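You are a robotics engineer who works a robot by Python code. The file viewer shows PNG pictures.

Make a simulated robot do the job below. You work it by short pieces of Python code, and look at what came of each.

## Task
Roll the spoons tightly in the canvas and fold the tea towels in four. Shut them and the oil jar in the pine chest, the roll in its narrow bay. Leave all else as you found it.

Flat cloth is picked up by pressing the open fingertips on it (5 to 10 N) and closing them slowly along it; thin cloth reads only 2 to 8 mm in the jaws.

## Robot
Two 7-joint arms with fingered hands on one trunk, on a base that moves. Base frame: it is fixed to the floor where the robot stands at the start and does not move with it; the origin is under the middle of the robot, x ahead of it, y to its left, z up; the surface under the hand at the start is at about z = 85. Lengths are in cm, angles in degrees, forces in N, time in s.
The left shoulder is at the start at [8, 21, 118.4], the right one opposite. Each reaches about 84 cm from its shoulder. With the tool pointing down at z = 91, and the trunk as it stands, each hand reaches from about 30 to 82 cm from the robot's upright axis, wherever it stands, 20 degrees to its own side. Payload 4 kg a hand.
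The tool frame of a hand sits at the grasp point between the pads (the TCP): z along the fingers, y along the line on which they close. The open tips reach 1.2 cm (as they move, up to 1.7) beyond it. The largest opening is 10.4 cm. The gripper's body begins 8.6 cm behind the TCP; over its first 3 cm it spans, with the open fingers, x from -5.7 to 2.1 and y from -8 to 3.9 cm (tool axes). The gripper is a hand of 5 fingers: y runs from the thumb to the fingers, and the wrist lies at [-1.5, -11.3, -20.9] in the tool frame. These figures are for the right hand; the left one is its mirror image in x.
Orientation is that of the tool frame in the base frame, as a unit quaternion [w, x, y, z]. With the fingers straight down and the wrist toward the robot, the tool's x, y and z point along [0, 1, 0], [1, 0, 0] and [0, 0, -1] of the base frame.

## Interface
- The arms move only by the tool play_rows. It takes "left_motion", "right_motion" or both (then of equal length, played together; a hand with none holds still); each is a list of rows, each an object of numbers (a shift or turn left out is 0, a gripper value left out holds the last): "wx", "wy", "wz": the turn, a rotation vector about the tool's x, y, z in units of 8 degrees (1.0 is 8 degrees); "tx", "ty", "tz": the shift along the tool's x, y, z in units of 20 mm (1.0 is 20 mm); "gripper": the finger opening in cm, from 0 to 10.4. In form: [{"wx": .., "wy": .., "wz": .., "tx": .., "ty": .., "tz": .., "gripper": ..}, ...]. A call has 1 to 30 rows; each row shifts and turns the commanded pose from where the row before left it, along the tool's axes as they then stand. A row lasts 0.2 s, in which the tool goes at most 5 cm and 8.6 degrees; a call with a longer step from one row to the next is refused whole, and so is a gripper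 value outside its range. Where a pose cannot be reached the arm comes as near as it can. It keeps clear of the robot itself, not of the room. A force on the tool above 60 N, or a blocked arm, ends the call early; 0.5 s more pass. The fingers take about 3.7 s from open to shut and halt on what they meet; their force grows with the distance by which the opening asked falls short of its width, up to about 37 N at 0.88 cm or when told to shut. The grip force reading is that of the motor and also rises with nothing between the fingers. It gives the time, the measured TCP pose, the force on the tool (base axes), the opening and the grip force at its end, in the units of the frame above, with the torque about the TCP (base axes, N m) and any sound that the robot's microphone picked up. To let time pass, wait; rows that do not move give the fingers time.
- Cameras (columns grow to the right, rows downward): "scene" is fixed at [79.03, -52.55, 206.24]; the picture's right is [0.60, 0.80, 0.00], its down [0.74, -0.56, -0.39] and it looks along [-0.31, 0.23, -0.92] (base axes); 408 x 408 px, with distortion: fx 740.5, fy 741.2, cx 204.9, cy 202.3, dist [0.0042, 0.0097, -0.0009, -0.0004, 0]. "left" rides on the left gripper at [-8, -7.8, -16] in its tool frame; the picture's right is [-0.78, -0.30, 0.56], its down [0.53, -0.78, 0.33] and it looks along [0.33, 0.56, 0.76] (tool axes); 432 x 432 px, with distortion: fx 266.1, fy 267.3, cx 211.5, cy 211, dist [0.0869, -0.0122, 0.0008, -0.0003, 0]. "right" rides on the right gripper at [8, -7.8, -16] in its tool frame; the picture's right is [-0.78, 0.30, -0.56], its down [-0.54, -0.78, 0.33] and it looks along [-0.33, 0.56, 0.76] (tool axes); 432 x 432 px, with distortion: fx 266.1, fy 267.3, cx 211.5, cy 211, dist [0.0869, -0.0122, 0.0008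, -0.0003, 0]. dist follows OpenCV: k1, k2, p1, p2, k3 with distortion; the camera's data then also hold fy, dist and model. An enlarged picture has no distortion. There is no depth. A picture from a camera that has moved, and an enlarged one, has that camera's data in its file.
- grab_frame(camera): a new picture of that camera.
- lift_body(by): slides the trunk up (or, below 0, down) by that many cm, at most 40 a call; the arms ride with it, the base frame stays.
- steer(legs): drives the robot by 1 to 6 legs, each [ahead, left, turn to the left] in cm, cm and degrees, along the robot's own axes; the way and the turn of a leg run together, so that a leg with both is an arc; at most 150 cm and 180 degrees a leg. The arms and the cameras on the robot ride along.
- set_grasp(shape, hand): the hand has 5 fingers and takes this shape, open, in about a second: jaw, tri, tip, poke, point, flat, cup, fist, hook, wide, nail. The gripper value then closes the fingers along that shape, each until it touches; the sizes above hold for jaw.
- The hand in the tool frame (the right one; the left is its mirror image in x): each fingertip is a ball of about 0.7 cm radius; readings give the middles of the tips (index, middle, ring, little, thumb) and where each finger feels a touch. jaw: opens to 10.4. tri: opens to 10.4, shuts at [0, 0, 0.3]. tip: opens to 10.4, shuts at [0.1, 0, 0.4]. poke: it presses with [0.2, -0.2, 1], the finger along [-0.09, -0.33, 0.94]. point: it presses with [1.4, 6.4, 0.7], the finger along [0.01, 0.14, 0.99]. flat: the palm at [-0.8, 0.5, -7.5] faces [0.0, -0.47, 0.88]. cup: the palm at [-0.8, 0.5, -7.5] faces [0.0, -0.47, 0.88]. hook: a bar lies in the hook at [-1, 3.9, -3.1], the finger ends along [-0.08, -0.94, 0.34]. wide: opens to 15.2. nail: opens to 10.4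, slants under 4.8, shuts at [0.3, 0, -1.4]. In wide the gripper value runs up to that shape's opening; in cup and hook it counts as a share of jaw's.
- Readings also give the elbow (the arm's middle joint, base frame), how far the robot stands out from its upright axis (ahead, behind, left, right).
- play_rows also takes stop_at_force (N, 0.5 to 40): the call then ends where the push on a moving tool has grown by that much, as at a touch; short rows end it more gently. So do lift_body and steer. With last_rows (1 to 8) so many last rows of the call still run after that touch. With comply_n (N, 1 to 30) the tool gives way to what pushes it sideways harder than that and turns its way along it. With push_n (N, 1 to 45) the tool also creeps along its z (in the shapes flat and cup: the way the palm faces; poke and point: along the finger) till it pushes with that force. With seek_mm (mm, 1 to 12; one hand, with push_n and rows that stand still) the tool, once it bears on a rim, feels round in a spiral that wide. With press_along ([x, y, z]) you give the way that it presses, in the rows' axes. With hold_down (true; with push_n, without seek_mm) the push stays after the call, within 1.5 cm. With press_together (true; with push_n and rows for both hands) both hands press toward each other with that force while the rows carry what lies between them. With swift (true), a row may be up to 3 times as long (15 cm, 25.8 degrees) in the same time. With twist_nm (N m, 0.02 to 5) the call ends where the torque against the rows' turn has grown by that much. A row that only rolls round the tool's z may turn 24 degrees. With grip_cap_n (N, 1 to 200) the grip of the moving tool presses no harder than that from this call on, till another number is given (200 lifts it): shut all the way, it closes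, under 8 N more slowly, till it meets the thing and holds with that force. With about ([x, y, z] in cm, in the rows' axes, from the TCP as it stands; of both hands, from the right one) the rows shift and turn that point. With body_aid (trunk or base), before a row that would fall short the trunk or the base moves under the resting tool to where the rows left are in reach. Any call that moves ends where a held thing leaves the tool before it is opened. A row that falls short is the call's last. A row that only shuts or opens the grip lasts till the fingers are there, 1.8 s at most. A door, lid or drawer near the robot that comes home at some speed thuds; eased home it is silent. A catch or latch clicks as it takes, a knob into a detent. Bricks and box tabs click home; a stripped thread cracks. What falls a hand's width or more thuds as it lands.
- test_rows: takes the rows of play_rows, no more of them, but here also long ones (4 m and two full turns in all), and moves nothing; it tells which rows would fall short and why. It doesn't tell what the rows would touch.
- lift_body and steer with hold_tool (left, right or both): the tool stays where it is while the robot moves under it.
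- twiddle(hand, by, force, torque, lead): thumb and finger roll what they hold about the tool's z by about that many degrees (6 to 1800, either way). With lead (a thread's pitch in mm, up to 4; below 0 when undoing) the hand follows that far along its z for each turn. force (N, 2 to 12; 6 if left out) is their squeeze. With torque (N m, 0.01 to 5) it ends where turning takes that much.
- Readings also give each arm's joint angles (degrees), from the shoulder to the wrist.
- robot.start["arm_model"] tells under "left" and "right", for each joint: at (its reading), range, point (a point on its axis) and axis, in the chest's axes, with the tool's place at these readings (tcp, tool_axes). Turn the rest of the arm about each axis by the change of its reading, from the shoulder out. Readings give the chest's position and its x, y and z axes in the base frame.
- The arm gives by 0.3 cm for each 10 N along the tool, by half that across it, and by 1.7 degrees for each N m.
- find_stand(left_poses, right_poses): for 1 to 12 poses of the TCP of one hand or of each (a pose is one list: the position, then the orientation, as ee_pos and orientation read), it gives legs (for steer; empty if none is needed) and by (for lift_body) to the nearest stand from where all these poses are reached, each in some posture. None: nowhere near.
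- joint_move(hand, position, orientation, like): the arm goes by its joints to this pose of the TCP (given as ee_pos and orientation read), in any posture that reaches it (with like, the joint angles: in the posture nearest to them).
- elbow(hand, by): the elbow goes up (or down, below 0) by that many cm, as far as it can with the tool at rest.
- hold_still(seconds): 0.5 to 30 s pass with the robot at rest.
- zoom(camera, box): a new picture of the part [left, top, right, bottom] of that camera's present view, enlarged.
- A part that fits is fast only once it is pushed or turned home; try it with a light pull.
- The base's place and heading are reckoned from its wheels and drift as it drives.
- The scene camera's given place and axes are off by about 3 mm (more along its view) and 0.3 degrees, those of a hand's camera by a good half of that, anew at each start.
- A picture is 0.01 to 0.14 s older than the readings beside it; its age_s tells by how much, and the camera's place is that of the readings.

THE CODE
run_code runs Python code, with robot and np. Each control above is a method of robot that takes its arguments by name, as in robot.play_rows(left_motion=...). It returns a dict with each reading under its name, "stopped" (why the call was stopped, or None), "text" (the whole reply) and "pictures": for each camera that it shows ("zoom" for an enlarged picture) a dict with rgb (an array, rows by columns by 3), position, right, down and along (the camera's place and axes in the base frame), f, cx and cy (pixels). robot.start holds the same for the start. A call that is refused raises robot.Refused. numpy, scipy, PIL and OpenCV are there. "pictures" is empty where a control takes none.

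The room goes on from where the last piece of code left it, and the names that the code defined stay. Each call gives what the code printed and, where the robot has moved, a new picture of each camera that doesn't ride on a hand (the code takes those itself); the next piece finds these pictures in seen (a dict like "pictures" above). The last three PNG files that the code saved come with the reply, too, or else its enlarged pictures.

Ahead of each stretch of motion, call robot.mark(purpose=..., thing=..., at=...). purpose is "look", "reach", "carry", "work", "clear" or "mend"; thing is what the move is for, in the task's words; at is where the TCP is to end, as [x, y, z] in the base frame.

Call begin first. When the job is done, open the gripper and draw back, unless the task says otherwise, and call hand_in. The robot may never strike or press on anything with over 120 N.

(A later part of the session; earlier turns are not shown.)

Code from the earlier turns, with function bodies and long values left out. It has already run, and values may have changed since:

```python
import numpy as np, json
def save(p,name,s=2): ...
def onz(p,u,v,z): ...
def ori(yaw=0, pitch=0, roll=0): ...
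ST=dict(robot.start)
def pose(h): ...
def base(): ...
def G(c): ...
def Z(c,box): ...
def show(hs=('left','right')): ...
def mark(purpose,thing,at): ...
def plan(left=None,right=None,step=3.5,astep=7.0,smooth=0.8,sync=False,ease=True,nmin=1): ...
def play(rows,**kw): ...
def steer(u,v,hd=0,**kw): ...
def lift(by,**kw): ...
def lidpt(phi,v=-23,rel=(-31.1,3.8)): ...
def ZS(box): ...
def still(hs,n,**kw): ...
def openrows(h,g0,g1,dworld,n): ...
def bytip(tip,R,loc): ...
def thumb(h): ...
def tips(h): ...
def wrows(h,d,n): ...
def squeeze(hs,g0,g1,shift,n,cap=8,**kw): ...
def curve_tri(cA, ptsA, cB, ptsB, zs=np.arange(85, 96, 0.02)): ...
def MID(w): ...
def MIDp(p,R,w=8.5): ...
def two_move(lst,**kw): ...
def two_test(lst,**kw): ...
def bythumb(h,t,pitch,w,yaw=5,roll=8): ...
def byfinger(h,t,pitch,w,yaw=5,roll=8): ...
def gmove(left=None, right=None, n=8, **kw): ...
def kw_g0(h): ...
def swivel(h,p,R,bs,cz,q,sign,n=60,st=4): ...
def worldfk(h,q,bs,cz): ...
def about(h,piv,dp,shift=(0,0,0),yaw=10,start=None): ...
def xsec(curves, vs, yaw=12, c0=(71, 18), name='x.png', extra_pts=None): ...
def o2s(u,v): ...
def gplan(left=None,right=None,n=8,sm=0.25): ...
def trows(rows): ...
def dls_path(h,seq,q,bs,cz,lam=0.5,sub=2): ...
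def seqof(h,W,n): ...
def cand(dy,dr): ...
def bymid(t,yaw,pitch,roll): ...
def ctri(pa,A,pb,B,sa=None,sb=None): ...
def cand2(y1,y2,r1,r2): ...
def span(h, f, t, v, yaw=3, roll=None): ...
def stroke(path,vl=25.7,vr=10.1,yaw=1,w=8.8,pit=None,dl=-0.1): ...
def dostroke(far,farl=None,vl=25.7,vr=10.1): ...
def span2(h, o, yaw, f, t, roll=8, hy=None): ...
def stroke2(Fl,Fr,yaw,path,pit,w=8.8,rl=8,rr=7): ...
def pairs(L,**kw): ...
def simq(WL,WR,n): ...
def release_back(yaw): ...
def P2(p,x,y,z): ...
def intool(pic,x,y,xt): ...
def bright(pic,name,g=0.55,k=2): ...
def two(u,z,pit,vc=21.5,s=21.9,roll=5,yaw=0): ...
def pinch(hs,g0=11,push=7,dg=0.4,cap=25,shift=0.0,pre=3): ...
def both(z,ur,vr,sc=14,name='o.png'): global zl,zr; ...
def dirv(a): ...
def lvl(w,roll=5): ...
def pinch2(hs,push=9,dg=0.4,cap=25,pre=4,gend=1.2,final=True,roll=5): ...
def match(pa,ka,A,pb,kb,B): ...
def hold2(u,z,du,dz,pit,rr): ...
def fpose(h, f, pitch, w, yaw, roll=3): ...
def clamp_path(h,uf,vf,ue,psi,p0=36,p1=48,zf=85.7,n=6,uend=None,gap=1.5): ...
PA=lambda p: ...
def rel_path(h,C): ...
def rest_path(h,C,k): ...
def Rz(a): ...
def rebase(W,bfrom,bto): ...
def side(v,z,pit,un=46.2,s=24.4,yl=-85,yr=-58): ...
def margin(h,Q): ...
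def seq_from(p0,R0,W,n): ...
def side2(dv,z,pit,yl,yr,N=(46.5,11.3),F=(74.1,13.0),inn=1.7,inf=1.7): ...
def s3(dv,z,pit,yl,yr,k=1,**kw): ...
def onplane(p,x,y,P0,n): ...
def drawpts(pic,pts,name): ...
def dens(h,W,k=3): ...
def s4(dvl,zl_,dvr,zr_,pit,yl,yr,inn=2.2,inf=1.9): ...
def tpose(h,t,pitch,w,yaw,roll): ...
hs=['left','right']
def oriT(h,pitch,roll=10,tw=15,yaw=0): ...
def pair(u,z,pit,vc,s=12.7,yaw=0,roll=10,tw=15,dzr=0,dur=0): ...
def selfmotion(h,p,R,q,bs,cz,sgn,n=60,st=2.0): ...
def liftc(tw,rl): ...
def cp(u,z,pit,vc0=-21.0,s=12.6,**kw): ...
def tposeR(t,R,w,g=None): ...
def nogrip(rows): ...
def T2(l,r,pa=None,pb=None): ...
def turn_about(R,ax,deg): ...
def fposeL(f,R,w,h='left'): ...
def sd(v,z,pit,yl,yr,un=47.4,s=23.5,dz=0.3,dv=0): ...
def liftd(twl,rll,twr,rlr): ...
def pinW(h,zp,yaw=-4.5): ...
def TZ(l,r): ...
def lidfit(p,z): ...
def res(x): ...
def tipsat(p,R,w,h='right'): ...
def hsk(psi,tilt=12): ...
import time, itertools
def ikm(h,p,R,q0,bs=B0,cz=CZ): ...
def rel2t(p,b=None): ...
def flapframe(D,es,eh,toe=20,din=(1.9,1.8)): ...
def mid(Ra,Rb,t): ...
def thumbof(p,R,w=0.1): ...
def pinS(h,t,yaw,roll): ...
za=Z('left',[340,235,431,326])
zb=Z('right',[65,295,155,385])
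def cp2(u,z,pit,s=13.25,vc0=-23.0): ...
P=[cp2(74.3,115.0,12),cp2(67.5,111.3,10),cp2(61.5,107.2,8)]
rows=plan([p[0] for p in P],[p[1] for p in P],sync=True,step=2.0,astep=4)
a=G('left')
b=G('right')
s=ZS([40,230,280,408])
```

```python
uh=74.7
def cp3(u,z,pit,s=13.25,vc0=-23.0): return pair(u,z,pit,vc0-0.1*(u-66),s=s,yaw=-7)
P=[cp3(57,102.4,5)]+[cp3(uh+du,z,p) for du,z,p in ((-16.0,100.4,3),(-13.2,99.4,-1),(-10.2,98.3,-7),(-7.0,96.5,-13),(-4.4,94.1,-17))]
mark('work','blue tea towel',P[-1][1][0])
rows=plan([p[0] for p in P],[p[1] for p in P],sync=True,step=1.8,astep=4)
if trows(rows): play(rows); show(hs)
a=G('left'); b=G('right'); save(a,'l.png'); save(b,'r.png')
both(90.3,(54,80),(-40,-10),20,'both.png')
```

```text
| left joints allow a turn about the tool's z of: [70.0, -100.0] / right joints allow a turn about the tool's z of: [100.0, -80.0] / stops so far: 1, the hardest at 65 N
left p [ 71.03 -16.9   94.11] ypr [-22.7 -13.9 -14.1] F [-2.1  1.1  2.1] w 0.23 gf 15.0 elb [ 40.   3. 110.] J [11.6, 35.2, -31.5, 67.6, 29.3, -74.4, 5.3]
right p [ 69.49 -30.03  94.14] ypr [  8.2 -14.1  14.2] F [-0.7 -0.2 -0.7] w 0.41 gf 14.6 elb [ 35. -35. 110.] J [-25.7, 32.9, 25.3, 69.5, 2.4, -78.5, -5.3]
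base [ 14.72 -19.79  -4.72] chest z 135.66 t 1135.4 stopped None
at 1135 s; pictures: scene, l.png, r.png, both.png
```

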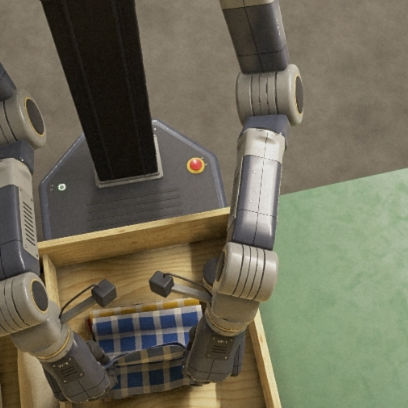

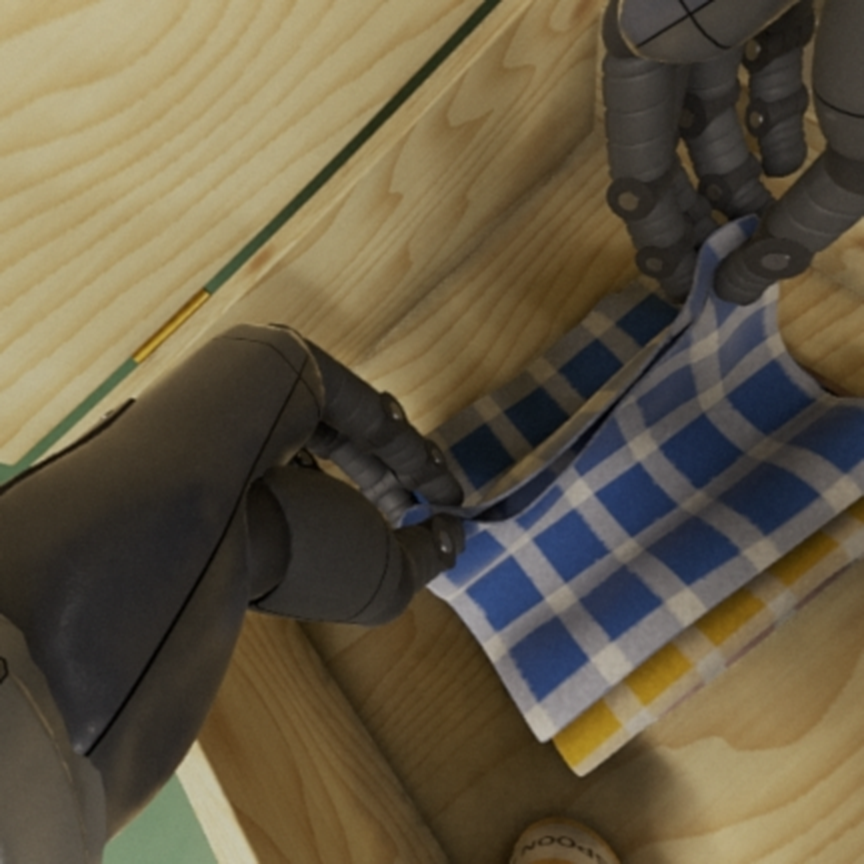

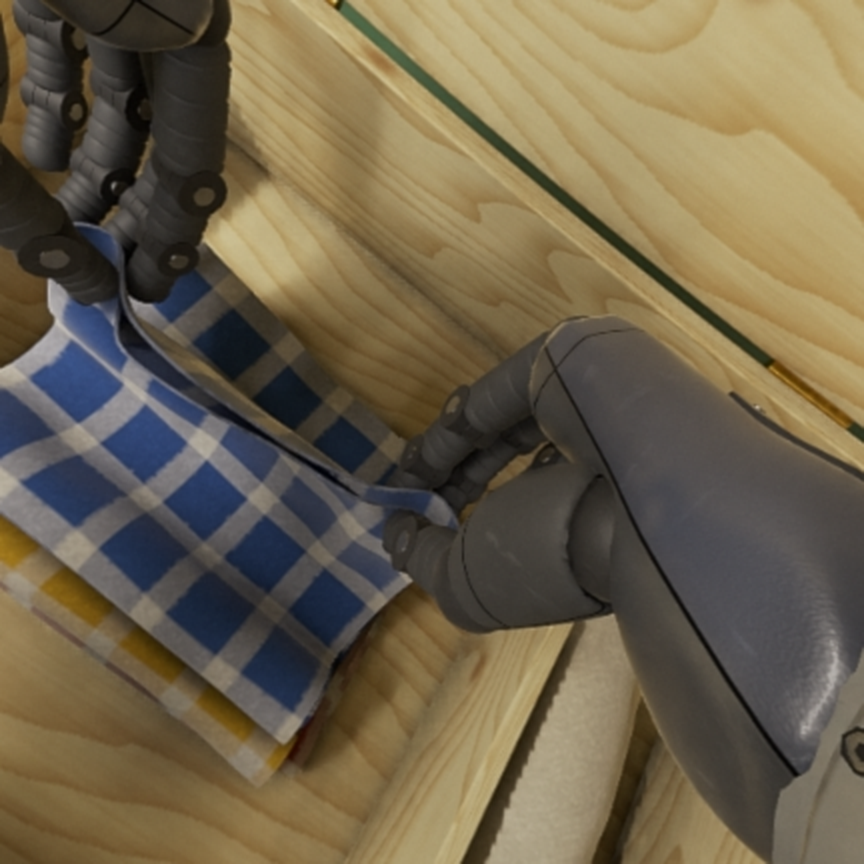

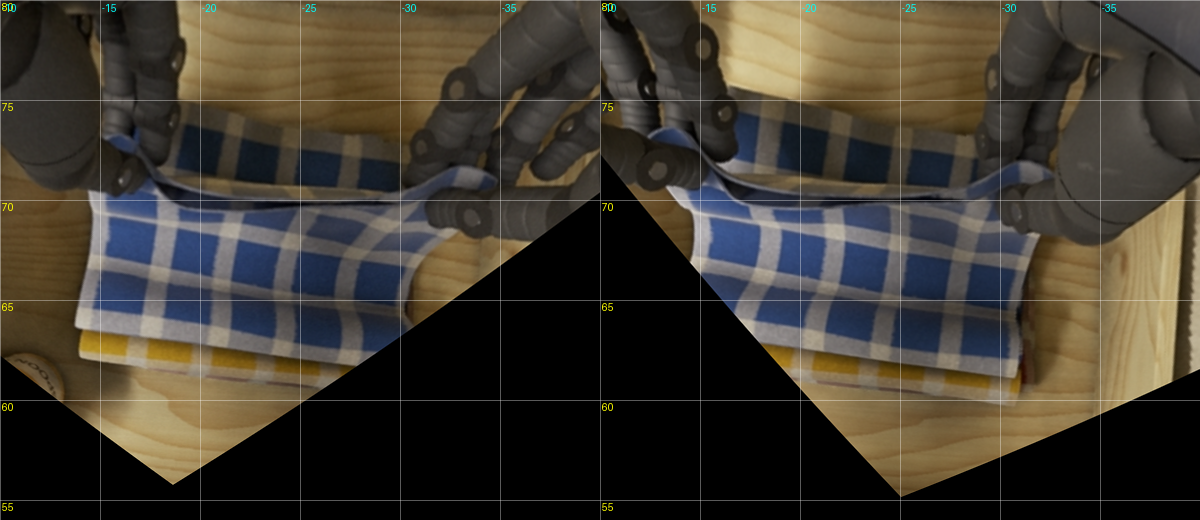

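```python
fl,fr=cp3(uh-2.7,91.9,-17,vc0=-23.05)
TH={'left':thumbof(fl[0],fl[1],0.3),'right':thumbof(fr[0],fr[1],0.4)}; print(TH)
WL=[(fl[0],fl[1],0)]+pinW('left',89.9,-7); WR=[(fr[0],fr[1],0)]+pinW('right',89.9,-7)
rows=gplan(WL,WR,n=15)
for h in hs:
    for i in range(6): rows[h+'_motion'][i].pop('gripper')
if trows(rows):
    play({k:v[:6] for k,v in rows.items()})
    mark('clear','blue tea towel',WR[-1][0])
    play({k:v[6:] for k,v in rows.items()}); show(hs)
for h in hs: print(h,np.round(tips(h),1))
a=G('left'); b=G('right'); save(a,'l.png'); save(b,'r.png')
both(89.7,(54,80),(-40,-10),20,'both.png')
```

```text
{'left': array([ 71.86, -16.77,  91.84]), 'right': array([ 70.15, -30.3 ,  91.86])}
  | left joints allow a turn about the tool's z of: [80.0, -110.0] / right joints allow a turn about the tool's z of: [110.0, -80.0] / stops so far: 1, the hardest at 65 N
  | left joints allow a turn about the tool's z of: [100.0, -140.0] / right joints allow a turn about the tool's z of: [130.0, -110.0] / stops so far: 1, the hardest at 65 N
left p [ 74.55 -17.87  90.88] ypr [-22.2  12.   -7.1] F [-1.4  1.7  1.2] w 4.3 gf 0.0 elb [ 34.   3. 107.] J [13.9, 21.1, -32.2, 71.4, 20.7, -40.6, -3.7]
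right p [ 73.08 -29.99  90.85] ypr [ 8.2 12.5  7.1] F [-0.5 -1.   0.9] w 4.45 gf 0.0 elb [ 28. -37. 107.] J [-29.9, 18.6, 23.5, 72.7, 7.7, -41.5, -10.6]
base [ 14.72 -19.79  -4.72] chest z 135.66 t 1139.9 stopped None
left [[ 77.1 -19.6  91.2]
 [ 77.7 -18.   91. ]
 [ 78.4 -16.4  91.1]
 [ 79.1 -15.   92.2]
 [ 71.9 -16.8  89.9]]
right [[ 75.9 -28.9  91.2]
 [ 76.2 -30.6  91. ]
 [ 76.5 -32.3  91.2]
 [ 76.7 -33.9  92.2]
 [ 70.4 -30.5  89.9]]
at 1140 s; pictures: scene, l.png, r.png, both.png
```

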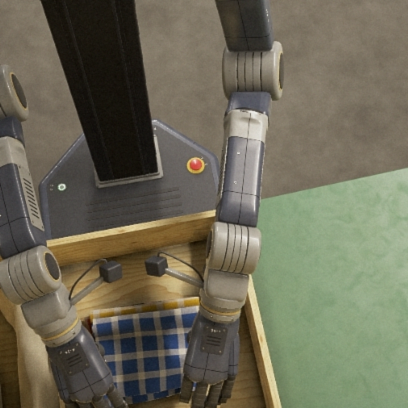

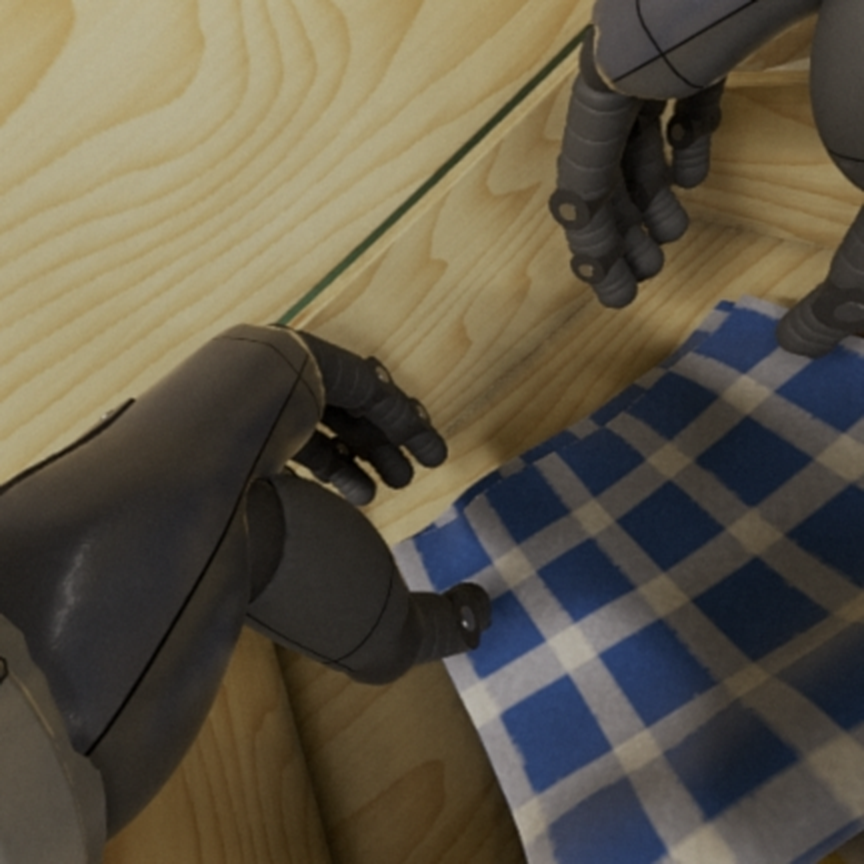

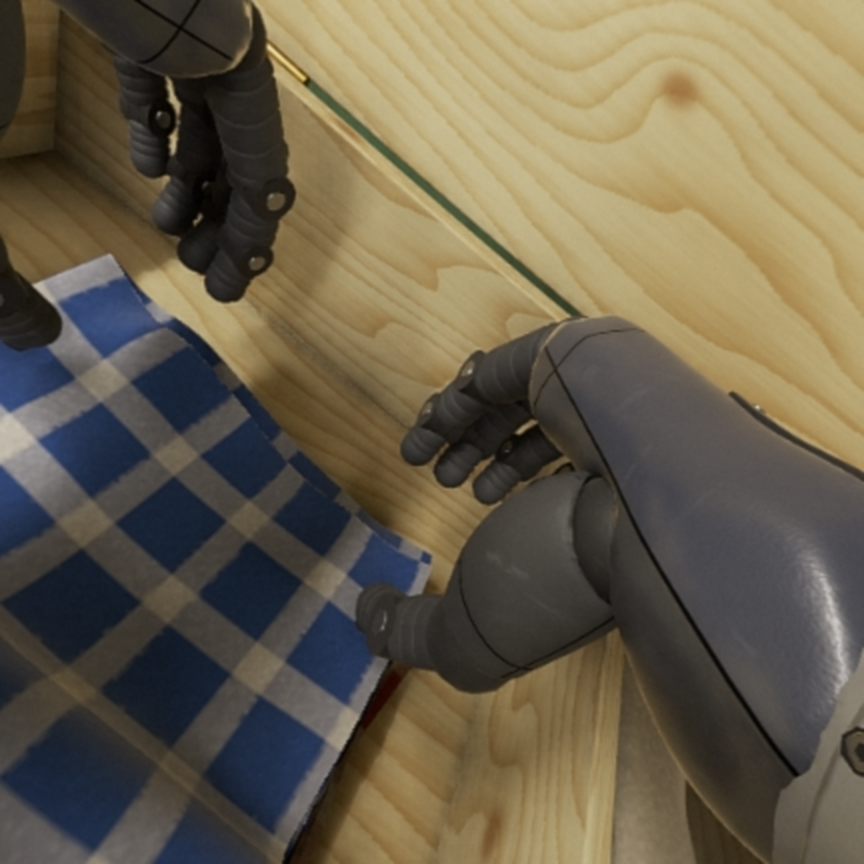

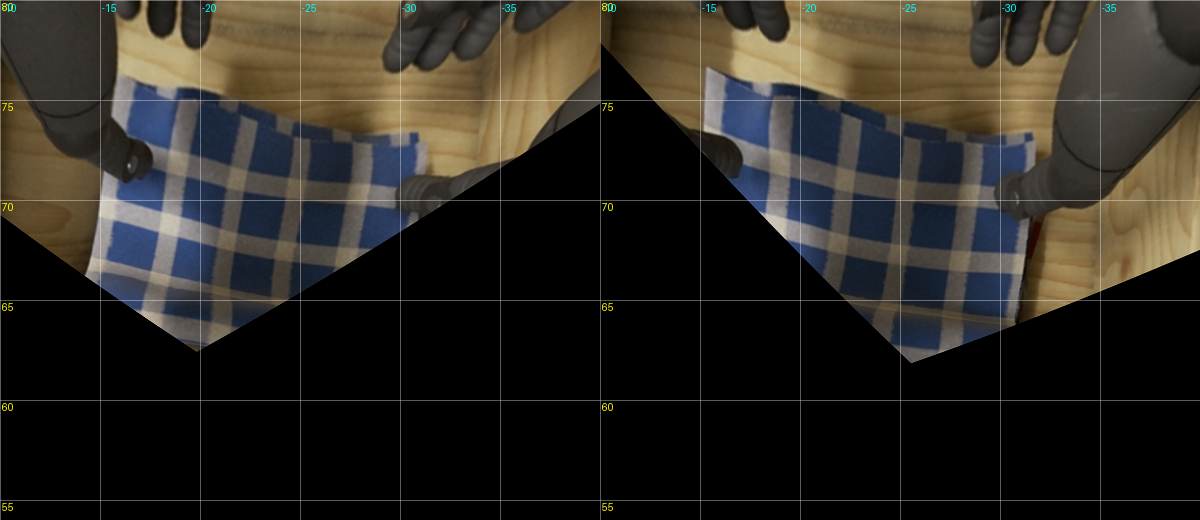

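```python
def lidW(phis,pits,dv=0,du=0):
    out=[]
    for ph,al in zip(phis,pits):
        R=ori(0,al); out.append((lidpt(ph,v=-23.7+dv)+0.9*R[:,2]+np.array([du,0,0]),R))
    return out
print(lidpt(107),lidpt(0))
phis=[107,95,80,65,50,35,20,10,0]; pits=np.interp(phis,[0,55,107],[10,-3,-27.7])
Wd=lidW(phis,pits)
best=[]
t0=time.time()
for bu,bv,hd,czz in itertools.product((28,30.5),(-3,5,13),(0,15),(137,145)):
    e,q,el=ikm('right',Wd[0][0],Wd[0][1],[-10,90,-20,35,30,-100,0],(bu,bv,hd),czz); es_=[e]; qs=[q]
    for w in Wd[1:]:
        e,q,el=ikm('right',w[0],w[1],q,(bu,bv,hd),czz); es_.append(e); qs.append(q)
    print(bu,bv,hd,czz,np.round(es_,1),qs[0].round(0),qs[-1].round(0))
print(time.time()-t0)
```

```text
[ 95.93 -23.   124.63] [ 52.1 -23.   99.8]
28 -3 0 137 [1.8 0.  0.  0.  0.  2.7 5.3 4.2 6.4] [  5.  88. -16.  26.  17. -99.   3.] [ 101.   67. -141.  138.    7.  -60.   62.]
28 -3 0 145 [1.3 0.  0.  0.  0.  1.2 2.7 6.1 8.8] [  6.  80. -19.  26.  19. -93.   3.] [ 101.   57. -141.  121.   12.  -54.   52.]
28 -3 15 137 [0.  0.  0.  0.  0.1 5.4 7.4 8.1 9.7] [  26.   83.  -22.   38.   25. -109.    3.] [ 101.   77. -141.  141.   13.  -68.   78.]
28 -3 15 145 [ 0.   0.   0.   0.   0.7  3.8  6.1  9.3 12.2] [  26.   73.  -19.   42.   20. -103.    3.] [ 101.   65. -141.  126.   15.  -66.   69.]
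28 5 0 137 [2.3 0.  0.  0.  0.  0.6 1.8 0.  0. ] [ 12.  88. -14.  26.  16. -99.  -5.] [ 91. -39.  -5. 130.  44. -88. -87.]
28 5 0 145 [1.7 0.  0.  0.  0.  0.  0.  0.  0. ] [ 13.  80. -17.  26.  18. -92.  -5.] [ 78. -38.   1. 114.  49. -73. -93.]
28 5 15 137 [ 0.   0.   0.   0.   0.3  6.4 11.3  8.5 10.9] [  33.   86.  -19.   32.   23. -106.   -6.] [ 101.   95. -141.  139.   19.  -55.   82.]
28 5 15 145 [0.  0.  0.  0.  0.9 0.  0.  0.  0. ] [  34.   75.  -19.   37.   21. -101.   -6.] [ 101.  -32.   10.  112.   52.  -87. -101.]
28 13 0 137 [3.4 0.  0.  0.  0.  0.  0.2 0.  0. ] [ 19.  87. -11.  26.  13. -96. -13.] [ 69. -19.  12. 121.  50. -91. -74.]
28 13 0 145 [2.8 0.  0.  0.  0.  0.  0.  0.  0. ] [ 19.  80. -13.  26.  15. -90. -13.] [ 92. -21.  -5. 107.  45. -85. -91.]
28 13 15 137 [0.8 0.  0.  0.  2.5 4.5 0.  0.  0. ] [  39.   88.  -17.   26.   21. -102.  -15.] [ 29. -36.  58. 116.  73. -74. -68.]
28 13 15 145 [0.3 0.  0.  0.  0.7 0.6 0.  0.  0. ] [ 40.  80. -19.  26.  22. -95. -16.] [101. -15.  11. 103.  49. -93. -96.]
30.5 -3 0 137 [0.2 0.  0.  0.  0.  4.3 6.4 6.  7.8] [   6.   88.  -22.   26.   23. -103.    4.] [ 101.   69. -141.  140.   11.  -61.   62.]
30.5 -3 0 145 [ 0.   0.   0.   0.   0.   2.9  4.   7.4 10.3] [  7.  79. -23.  29.  23. -97.   4.] [ 101.   58. -141.  123.   16.  -56.   51.]
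30.5 -3 15 137 [ 0.   0.   0.   0.   1.5  6.9  8.9  9.8 11.2] [  36.   84.  -44.   49.   49. -109.   14.] [ 101.   77. -141.  141.   16.  -69.   77.]
30.5 -3 15 145 [ 0.   0.   0.   0.   2.3  5.1  7.7 10.7 13.7] [  27.   68.  -18.   53.   18. -109.    3.] [ 101.   65. -141.  128.   18.  -68.   68.]
30.5 5 0 137 [0.7 0.  0.  0.  0.  1.8 7.2 4.9 7.6] [  14.   88.  -19.   26.   22. -102.   -4.] [ 101.   88. -141.  136.   14.  -43.   69.]
30.5 5 0 145 [0.1 0.  0.  0.  0.  0.3 0.  0.  0. ] [ 14.  80. -22.  26.  23. -95.  -4.] [  86.  -39.    3.  115.   50.  -80. -100.]
30.5 5 15 137 [ 0.   0.   0.   0.   2.3  7.9  8.6 10.1 12.3] [  41.   83.  -36.   43.   41. -109.    1.] [ 101.   96. -141.  141.   21.  -58.   81.]
30.5 5 15 145 [0.  0.  0.  0.  2.2 0.6 0.  0.  0. ] [  35.   70.  -18.   48.   20. -106.   -5.] [  93.  -33.   19.  111.   57.  -88. -102.]
30.5 13 0 137 [1.9 0.  0.  0.  0.  1.1 0.  0.  0. ] [  20.   88.  -15.   26.   18. -100.  -13.] [ 24. -33.  45. 121.  65. -74. -66.]
30.5 13 0 145 [1.3 0.  0.  0.  0.  0.  0.  0.  0. ] [ 21.  80. -17.  26.  20. -93. -13.] [101. -21.  -5. 107.  45. -91. -97.]
30.5 13 15 137 [0.  0.  0.  0.  4.9 5.5 0.  0.  0. ] [  41.   85.  -19.   32.   23. -107.  -15.] [ 35. -35.  60. 116.  75. -80. -73.]
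30.5 13 15 145 [0.  0.  0.  0.  2.2 0.  0.  0.  0. ] [  42.   75.  -18.   37.   21. -101.  -15.] [ 31. -38.  51. 102.  78. -65. -83.]
5.59764289855957
at 1140 s; pictures: none, as the robot has not moved
```

```python
bs=base(); hd=bs[2]; BN=(31.0,-4.5,0); DL=8.0
def asnow(p,R):  # pose wanted at the new stand -> same arm pose at the present stand
    rel=Rz(-BN[2])@(np.array(p,float)-np.array([BN[0],BN[1],0])); return rel2t((rel[0],rel[1],p[2]-DL)),Rz(hd-BN[2])@R
pl,Rl=pose('left'); pr,Rr=pose('right')
pre=asnow((88.5,-25.2,134.5),ori(0,-4))
WR=[(pr+np.array([-0.3,0,4]),Rr),(np.array([72,-34,106.]),ori(3,8,3)),pre]
WL=[(pl+np.array([-0.3,0,4]),Rl),(np.array([70,-12,102.]),ori(-18,10,-3)),(rel2t((44,26,103)),ori(hd-5,10,0))]
nxt=[asnow((94.5,-25.3,130.5),ori(0,-16)),asnow((95.5,-25.3,124.1),ori(0,-27.7))]+[asnow(*w) for w in lidW([95,80,65],[-22,-15,-8],dv=-1.5)]
rows=plan(None,WR+nxt,step=4.8,astep=8.4); print(len(rows['right_motion']),robot.test_rows(right_motion=rows['right_motion'][:30])['text'][:400])
print(dls_path('right',seq_from(pr,Rr,WR+nxt,24),ST['right_joint angles'],bs,ST['chest position'][2])[2::3].round(0))
print(trows(plan(WL,WR)))
```

```text
17 every row is in reach
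right fingertips at the last pose, as now bent (base frame): [[35.8, -63.2, 116.1], [35.0, -64.7, 116.1], [34.2, -66.2, 116.5], [33.8, -67.7, 117.7], [30.3, -61.0, 117.0]]
[[ -30.   21.   24.   78.    6.  -49.  -10.]
 [ -28.   30.   23.   92.   -6.  -74.   -5.]
 [ -11.   67.   19.   84.  -18. -115.  -15.]
 [  -7.   76.   20.   54.  -19. -106.  -10.]
 [  -4.   79.   20.   32.  -20. -100.   -7.]
 [  -9.   66.   20.   66.  -20. -113.  -12.]
 [ -13.   54.   21.   95.  -19. -123.  -16.]
 [ -17.   40.   23.  120.  -16. -127.  -18.]]
True
at 1140 s; pictures: scene
```

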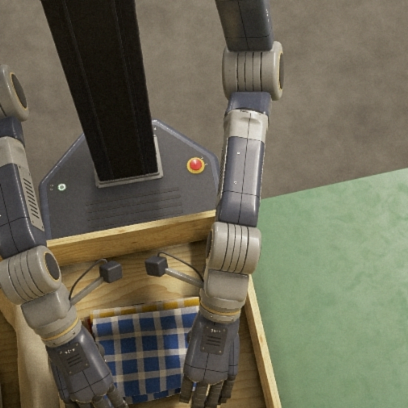

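```python
pre=asnow((88.5,-25.2,134.5),ori(0,3))
WR=[(pr+np.array([-0.3,0,4]),Rr),(np.array([72,-34,106.]),ori(3,9,3)),pre]
mark('clear','blue tea towel',pre[0])
rows=plan(WL,WR)
Nn=len(rows['right_motion'])
for i,r_ in enumerate(rows['right_motion']): r_['gripper']=round(float(np.interp(i,[0,3,Nn-2],[4.5,4.5,2.0])),2)
if trows(rows): play(rows); show(hs)
s=ZS([0,190,280,408]); save(s,'s.png')
a=G('left'); b=G('right'); save(a,'l.png'); save(b,'r.png')
```

```text
| left joints allow a turn about the tool's z of: [220.0, -90.0] / right joints allow a turn about the tool's z of: [120.0, -110.0] / stops so far: 1, the hardest at 65 N
left p [ 60.63   2.56 102.83] ypr [-9.6 10.4 -0.3] F [-0.8 -0.8  0.4] w 4.31 gf 0.0 elb [ 21.  -1. 106.] J [36.8, -3.3, -15.0, 120.9, 19.5, -74.5, -24.5]
right p [ 70.28 -45.08 126.52] ypr [-4.8  3.1  0.1] F [ 0.5 -1.6 -1.1] w 2.0 gf 0.0 elb [ 47. -37. 120.] J [-13.5, 62.8, 20.0, 93.8, -17.2, -112.0, -15.3]
base [ 14.71 -19.79  -4.72] chest z 135.57 t 1143.1 stopped None
at 1143 s; pictures: scene, s.png, l.png, r.png
```

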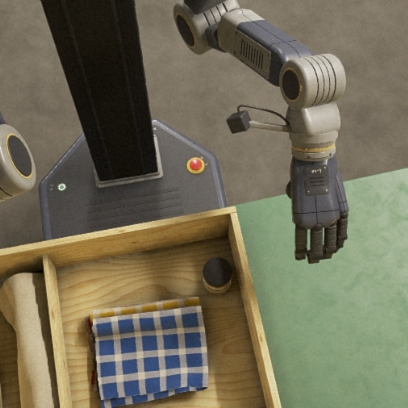

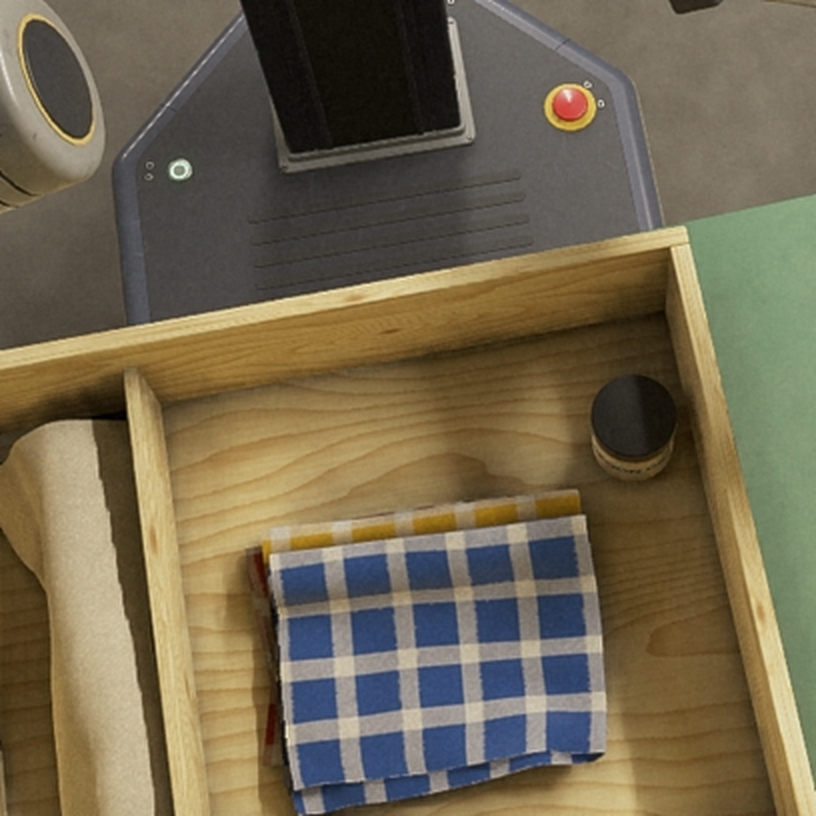

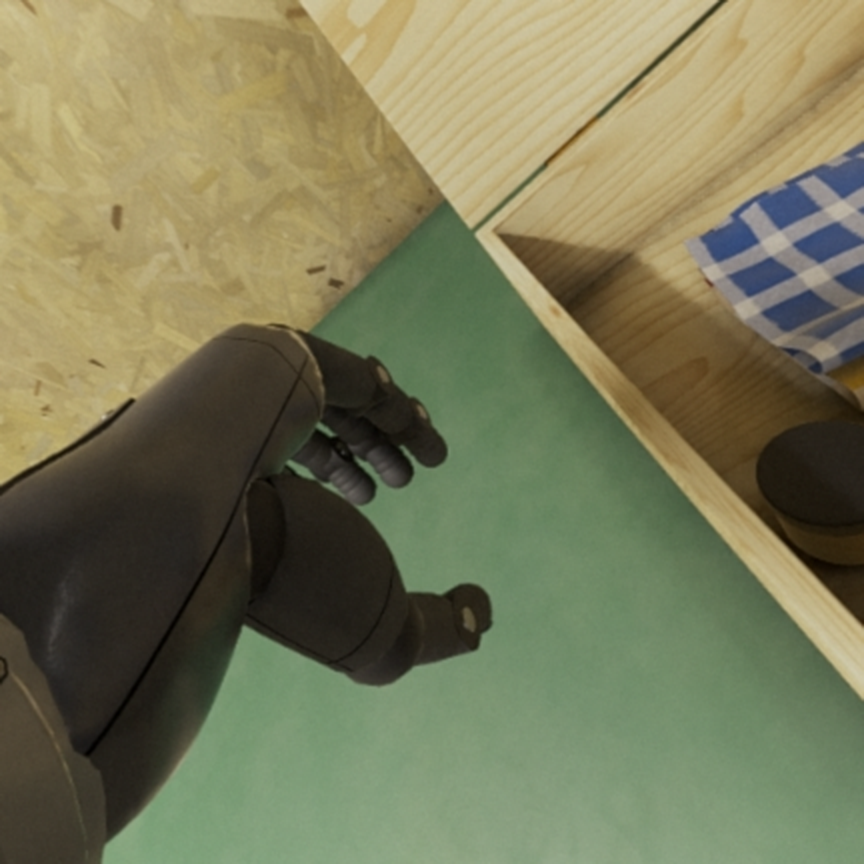

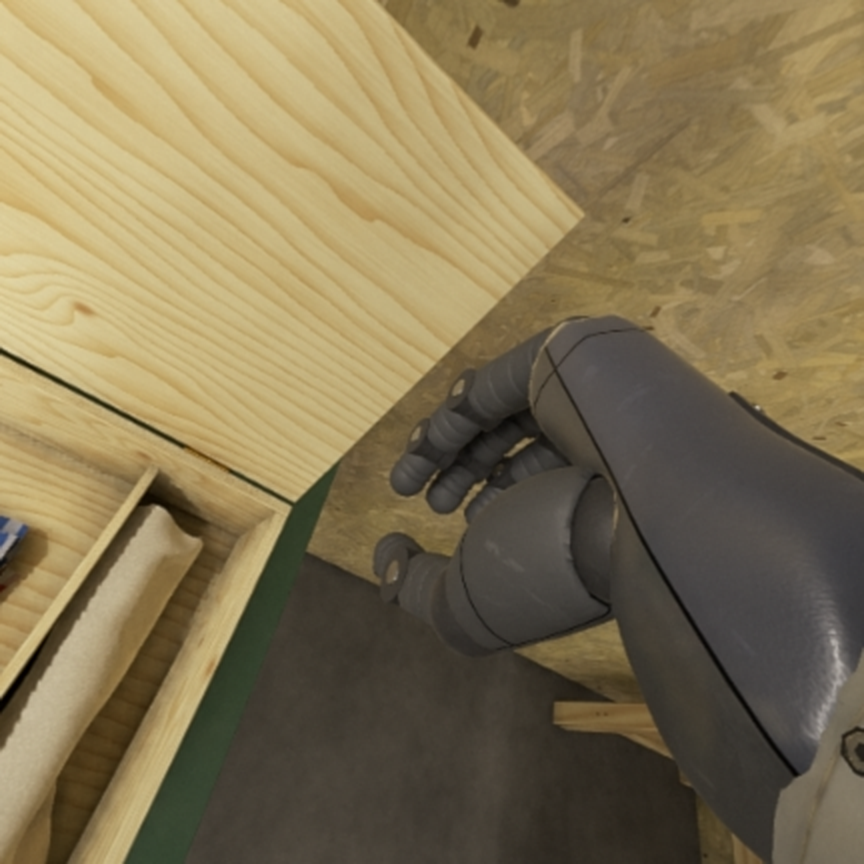

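```python
za=Z('left',[320,60,431,220]); zb=Z('right',[0,215,170,431]); s=ZS([0,240,130,408]); save(za,'za.png'); save(zb,'zb.png'); save(s,'s.png')
print('lid right top corner',onz(b,584/2,214/2,128.4).round(1),'hinge right end',onz(b,293/2,503/2,96.2).round(1),'hinge left end',onz(a,475/2,232/2,96.2).round(1))
```

```text
lid right top corner [ 93.3 -51.  128.4] hinge right end [ 82.3 -49.3  96.2] hinge left end [84.3 -6.9 96.2]
at 1143 s; pictures: za.png, zb.png, s.png
```

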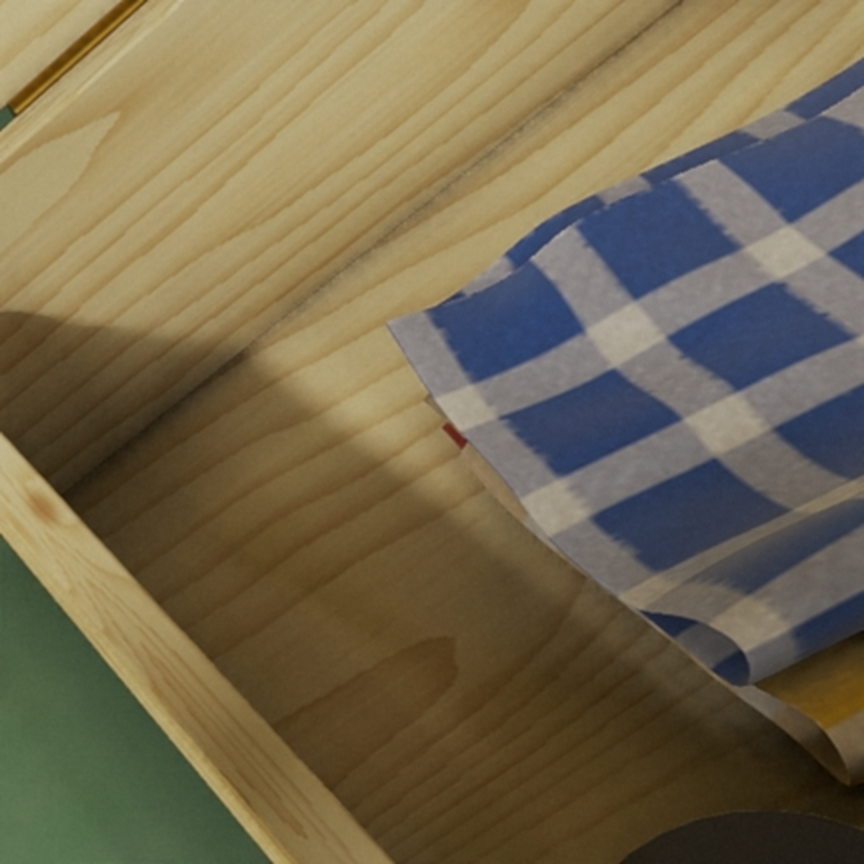

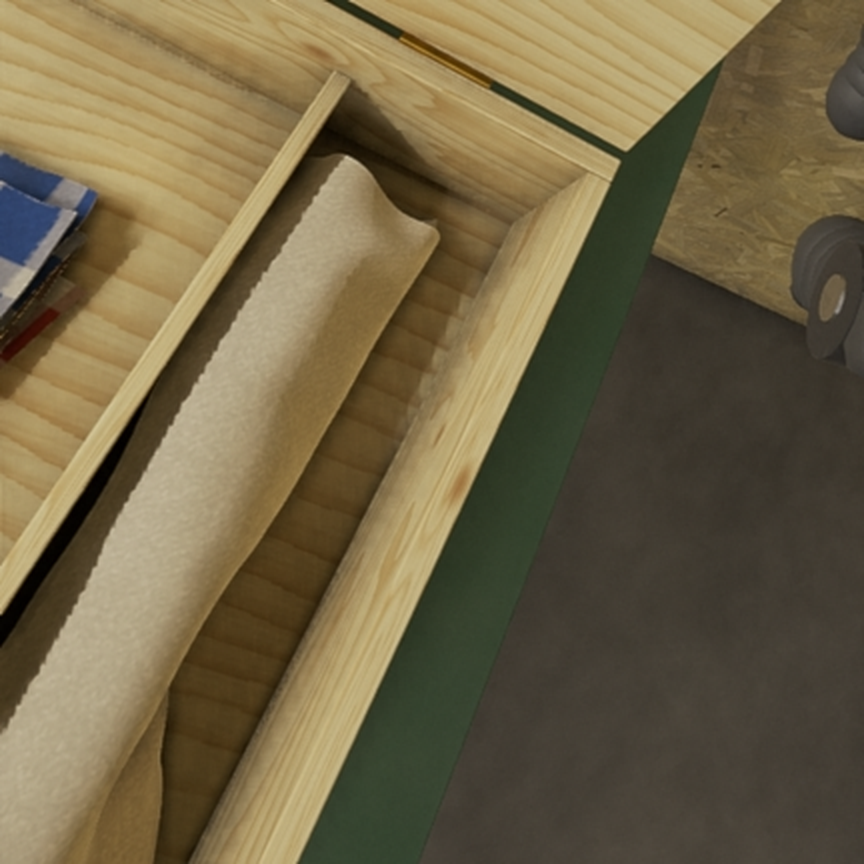

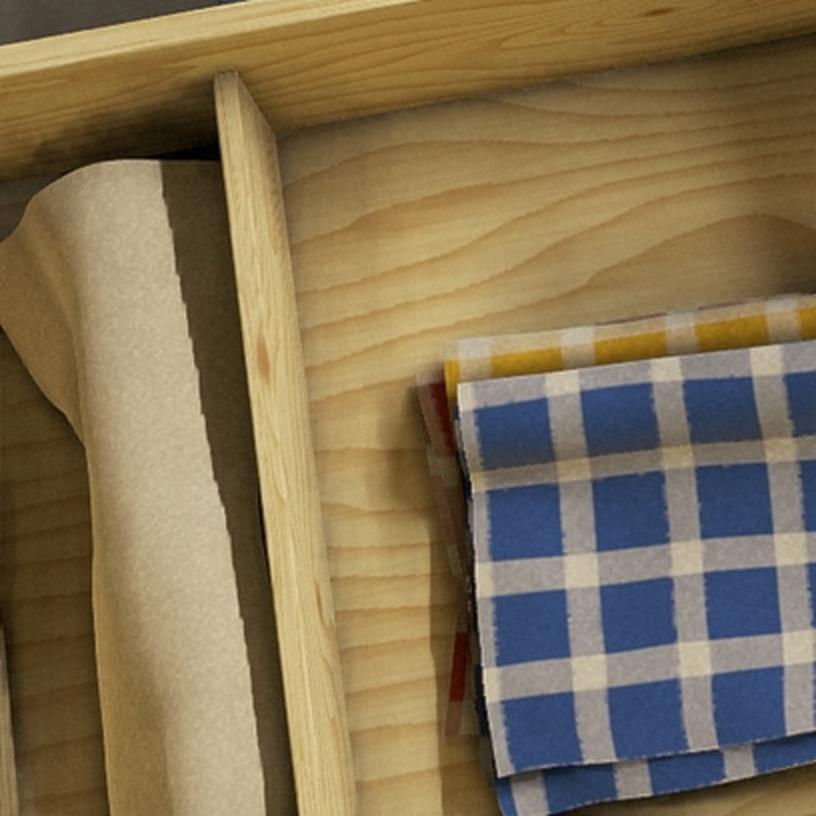

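```python
mark('reach','pine chest lid',(87,-29.5,134.5))
r=lift(8); r=steer(30.5,-5.5,-3.5); show(hs)
b=G('right'); save(b,'r.png')
```

```text
| stops so far: 1, the hardest at 65 N
  | stops so far: 1, the hardest at 65 N
left p [ 75.77  18.35 110.72] ypr [-8.4 10.3 -0.3] F [-2.1 -1.8  0.9] w 4.31 gf 0.1 elb [ 37.  14. 114.] J [40.5, -3.6, -18.7, 120.9, 19.4, -74.5, -24.8]
right p [ 86.58 -28.98 134.43] ypr [-3.6  2.7 -0.2] F [ 0.2  0.5 -0.9] w 1.85 gf 0.1 elb [ 63. -21. 128.] J [-13.5, 62.8, 20.0, 93.5, -17.3, -112.1, -15.4]
base [30.84 -4.68 -4.02] chest z 143.61 t 1146.9 stopped None
at 1147 s; pictures: scene, r.png
```

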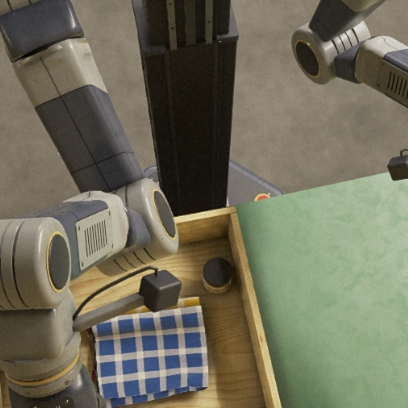

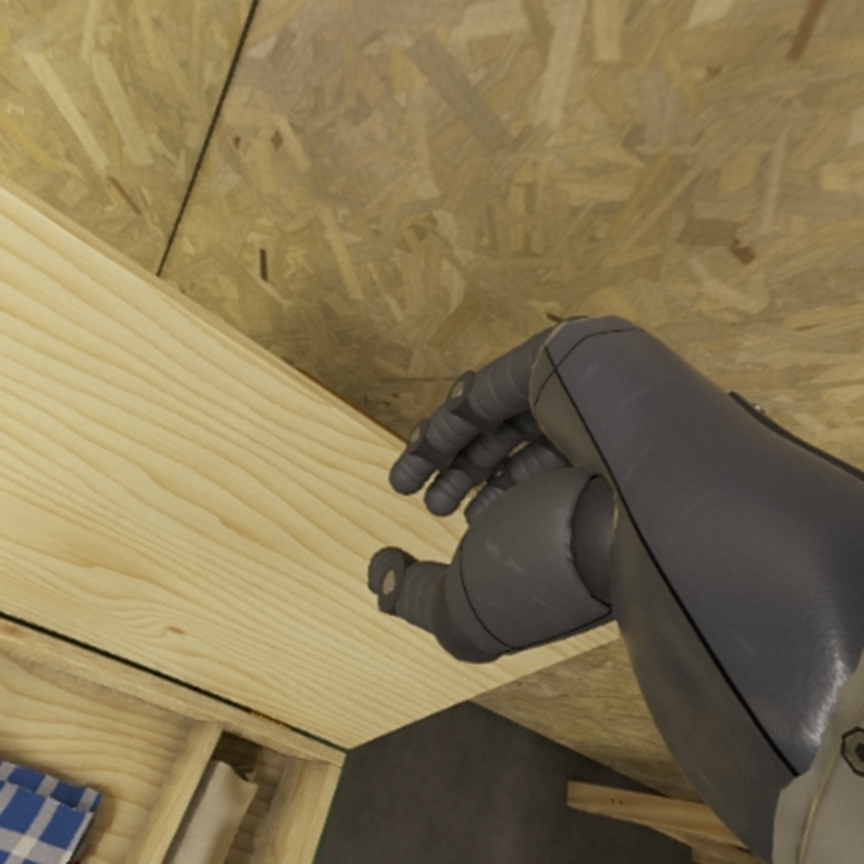

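```python
print('top edge',onz(b,0,175/2,128.6).round(1),onz(b,300/2,371/2,128.6).round(1),'bar',onz(b,303/2,369/2,124.9).round(1),onz(b,400/2,437/2,124.9).round(1))
print('hinge',onz(b,0,615/2,96.2).round(1),onz(b,347/2,752/2,96.2).round(1))
W1=(np.array([95.3,-27.5,132.0]),ori(-4,-14))
for du in (0,0.6):
    Wt=[W1,(np.array([95.8+du,-27.5,127.5]),ori(-4,-22)),(np.array([95.4+du,-27.5,124.2]),ori(-4,-27.7))]
    rows=plan(None,Wt,step=2,astep=4); print(robot.test_rows(**rows)['text'][:350])
print(dls_path('right',seq_from(*pose('right'),Wt,9),ST['right_joint angles'],base(),ST['chest position'][2])[2::3].round(0))
```

```text
top edge [ 94.8 -11.1 128.6] [ 94.1 -24.2 128.6] bar [ 96.9 -24.9 124.9] [ 96.3 -32.  124.9]
hinge [ 84.2 -18.   96.2] [ 82.1 -49.4  96.2]
every row is in reach
right fingertips at the last pose, as now bent (base frame): [[77.5, -63.6, 123.1], [76.7, -65.1, 123.1], [76.2, -66.7, 123.4], [76.1, -68.4, 124.4], [74.5, -62.7, 124.8]]
every row is in reach
right fingertips at the last pose, as now bent (base frame): [[78.1, -63.9, 123.1], [77.3, -65.4, 123.1], [76.8, -66.9, 123.4], [76.7, -68.7, 124.4], [75.1, -63.0, 124.8]]
[[  -9.   80.   20.   47.  -20. -101.   -7.]
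 [  -6.   84.   20.   29.  -20.  -96.   -4.]
 [  -4.   86.   21.   17.  -21.  -93.   -2.]]
at 1147 s; pictures: scene
```

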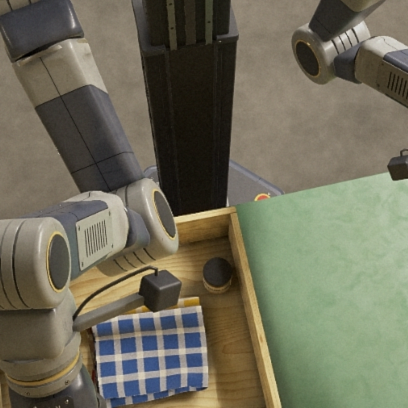

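```python
W1=(np.array([95.8,-28.3,132.0]),ori(-4,-15))
mark('reach','pine chest lid',(95.7,-28.5,124.2))
rows=plan(None,[W1],step=2.5,astep=4)
if trows(rows): play(rows); show(['right'])
b=G('right'); save(b,'r.png'); zb=Z('right',[110,170,290,350]); save(zb,'zb.png')
```

```text
| right joints allow a turn about the tool's z of: [60.0, -50.0] / stops so far: 1, the hardest at 65 N
right p [ 95.64 -28.43 131.96] ypr [ -3.9 -14.8   0.1] F [ 0.   0.7 -0.9] w 1.85 gf 0.1 elb [ 66. -24. 137.] J [-7.9, 80.8, 19.2, 46.1, -19.7, -101.9, -7.0]
base [30.83 -4.69 -4.02] chest z 143.61 t 1149.1 stopped None
at 1149 s; pictures: scene, r.png, zb.png
```

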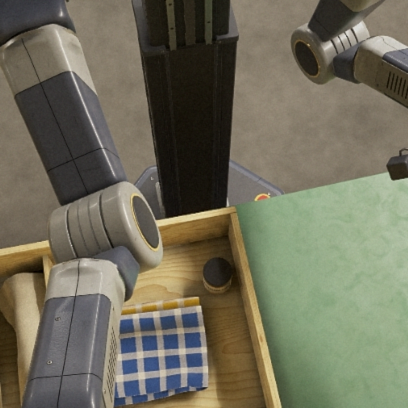

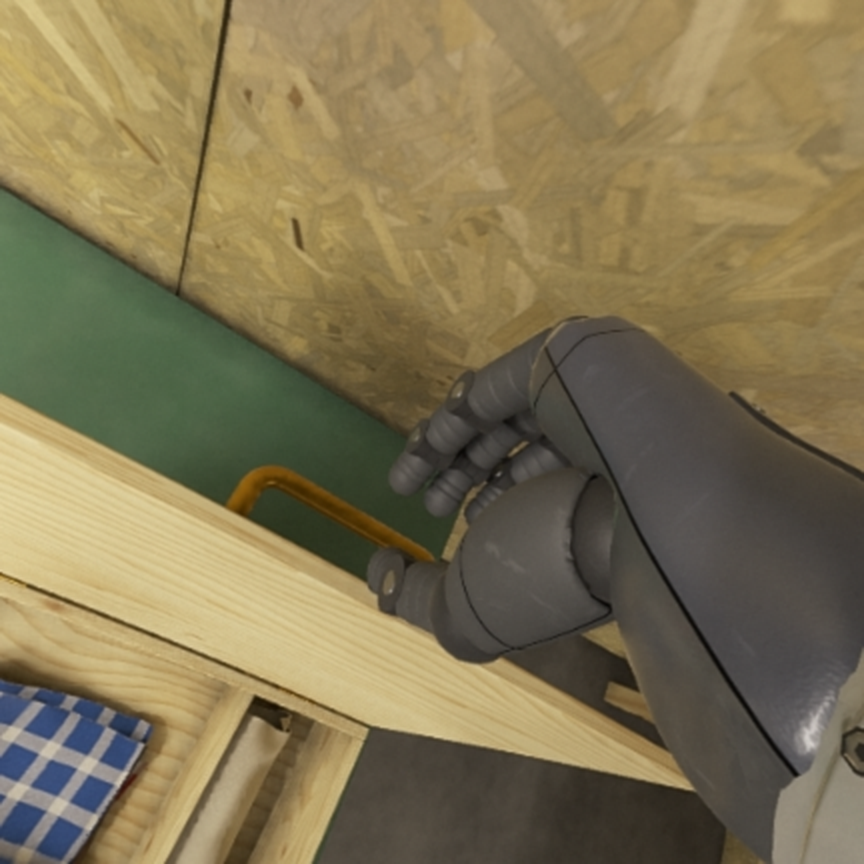

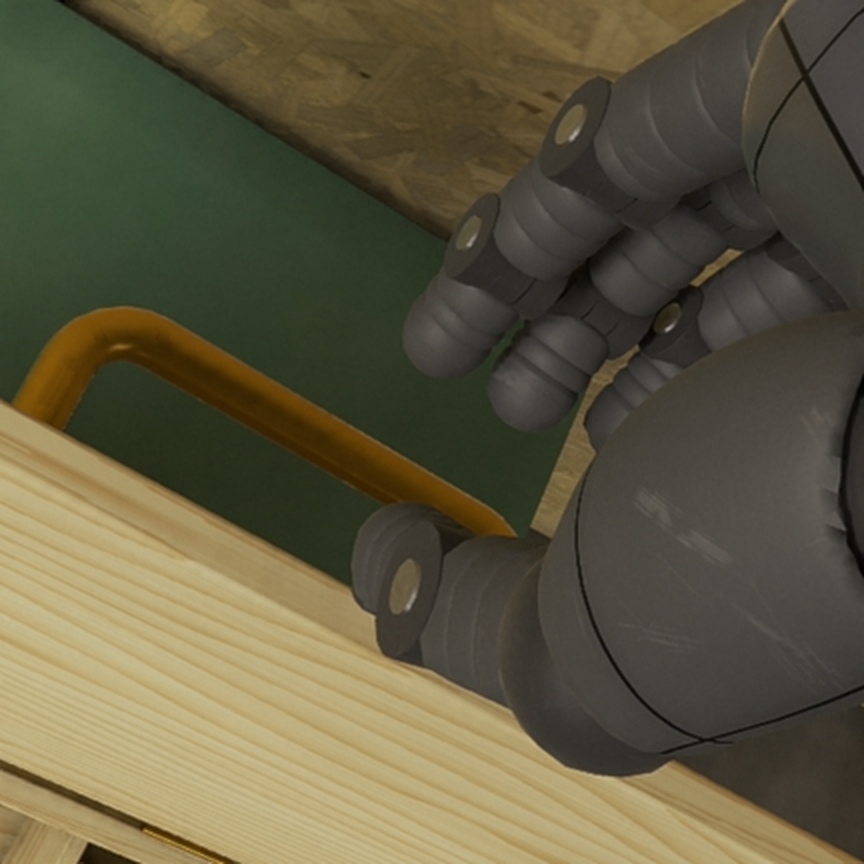

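```python
for z in (124.4,124.73,125.0):
    print(z,[onz(zb,x/2,y/2,z).round(2).tolist() for x,y in ((170,353),(290,419),(400,479),(490,528))])
print('post',onz(zb,60/2,375/2,125.2).round(2))
print('edge outer',[onz(zb,x/2,y/2,128.3).round(2).tolist() for x,y in ((0,400),(350,585),(680,763))])
print('edge inner',[onz(zb,x/2,y/2,128.6).round(2).tolist() for x,y in ((0,452),(375,648))])
print('hinge',onz(b,0,575/2,96.2).round(2),onz(b,371/2,728/2,96.2).round(2))
# bar far silhouette seen from the earlier, lower-angle picture gave u=96.9@v=-24.9, 96.3@v=-32 at z=124.9
print(b['position'])
```

```text
124.4 [[96.01, -25.61, 124.4], [95.87, -28.38, 124.4], [95.75, -31.11, 124.4], [95.65, -33.49, 124.4]]
124.73 [[95.96, -25.54, 124.73], [95.83, -28.28, 124.73], [95.71, -30.97, 124.73], [95.61, -33.31, 124.73]]
125.0 [[95.93, -25.49, 125.0], [95.8, -28.19, 125.0], [95.68, -30.85, 125.0], [95.58, -33.17, 125.0]]
post [ 94.7  -23.84 125.2 ]
edge outer [[93.75, -22.76, 128.3], [93.34, -29.34, 128.3], [92.8, -37.07, 128.3]]
edge inner [[93.05, -23.08, 128.6], [92.56, -30.08, 128.6]]
hinge [ 84.39 -15.04  96.2 ] [ 82.04 -49.51  96.2 ]
[ 92.85 -20.28 149.55]
at 1149 s; pictures: none, as the robot has not moved
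```

```python
BAR=np.array([95.83,-28.3,124.85])
def onbar(d,pit,dy=0.0): 
    R=ori(-3,pit); return BAR+d*R[:,2]+dy*R[:,1],R
Wt=[onbar(-3.2,-18),onbar(-0.5,-24.5)]
rows=plan(None,Wt,step=1.2,astep=2.5)
if trows(rows): r=play(rows,stop_at_force=6); show(['right'])
zb=Z('right',[130,190,290,350]); save(zb,'zb.png')
p,R=pose('right'); print((R.T@(BAR-p)).round(2))
```

```text
| right joints allow a turn about the tool's z of: [40.0, -30.0] / stops so far: 1, the hardest at 65 N
right p [ 95.99 -28.32 125.38] ypr [ -3.  -24.5   0.2] F [-0.9 -0.3 -0.7] w 1.85 gf 0.1 elb [ 67. -25. 138.] J [-5.2, 81.8, 19.5, 29.5, -19.2, -97.0, -5.1]
base [30.83 -4.69 -4.02] chest z 143.61 t 1152.5 stopped None
[0.01 0.08 0.55]
at 1153 s; pictures: scene, zb.png
```

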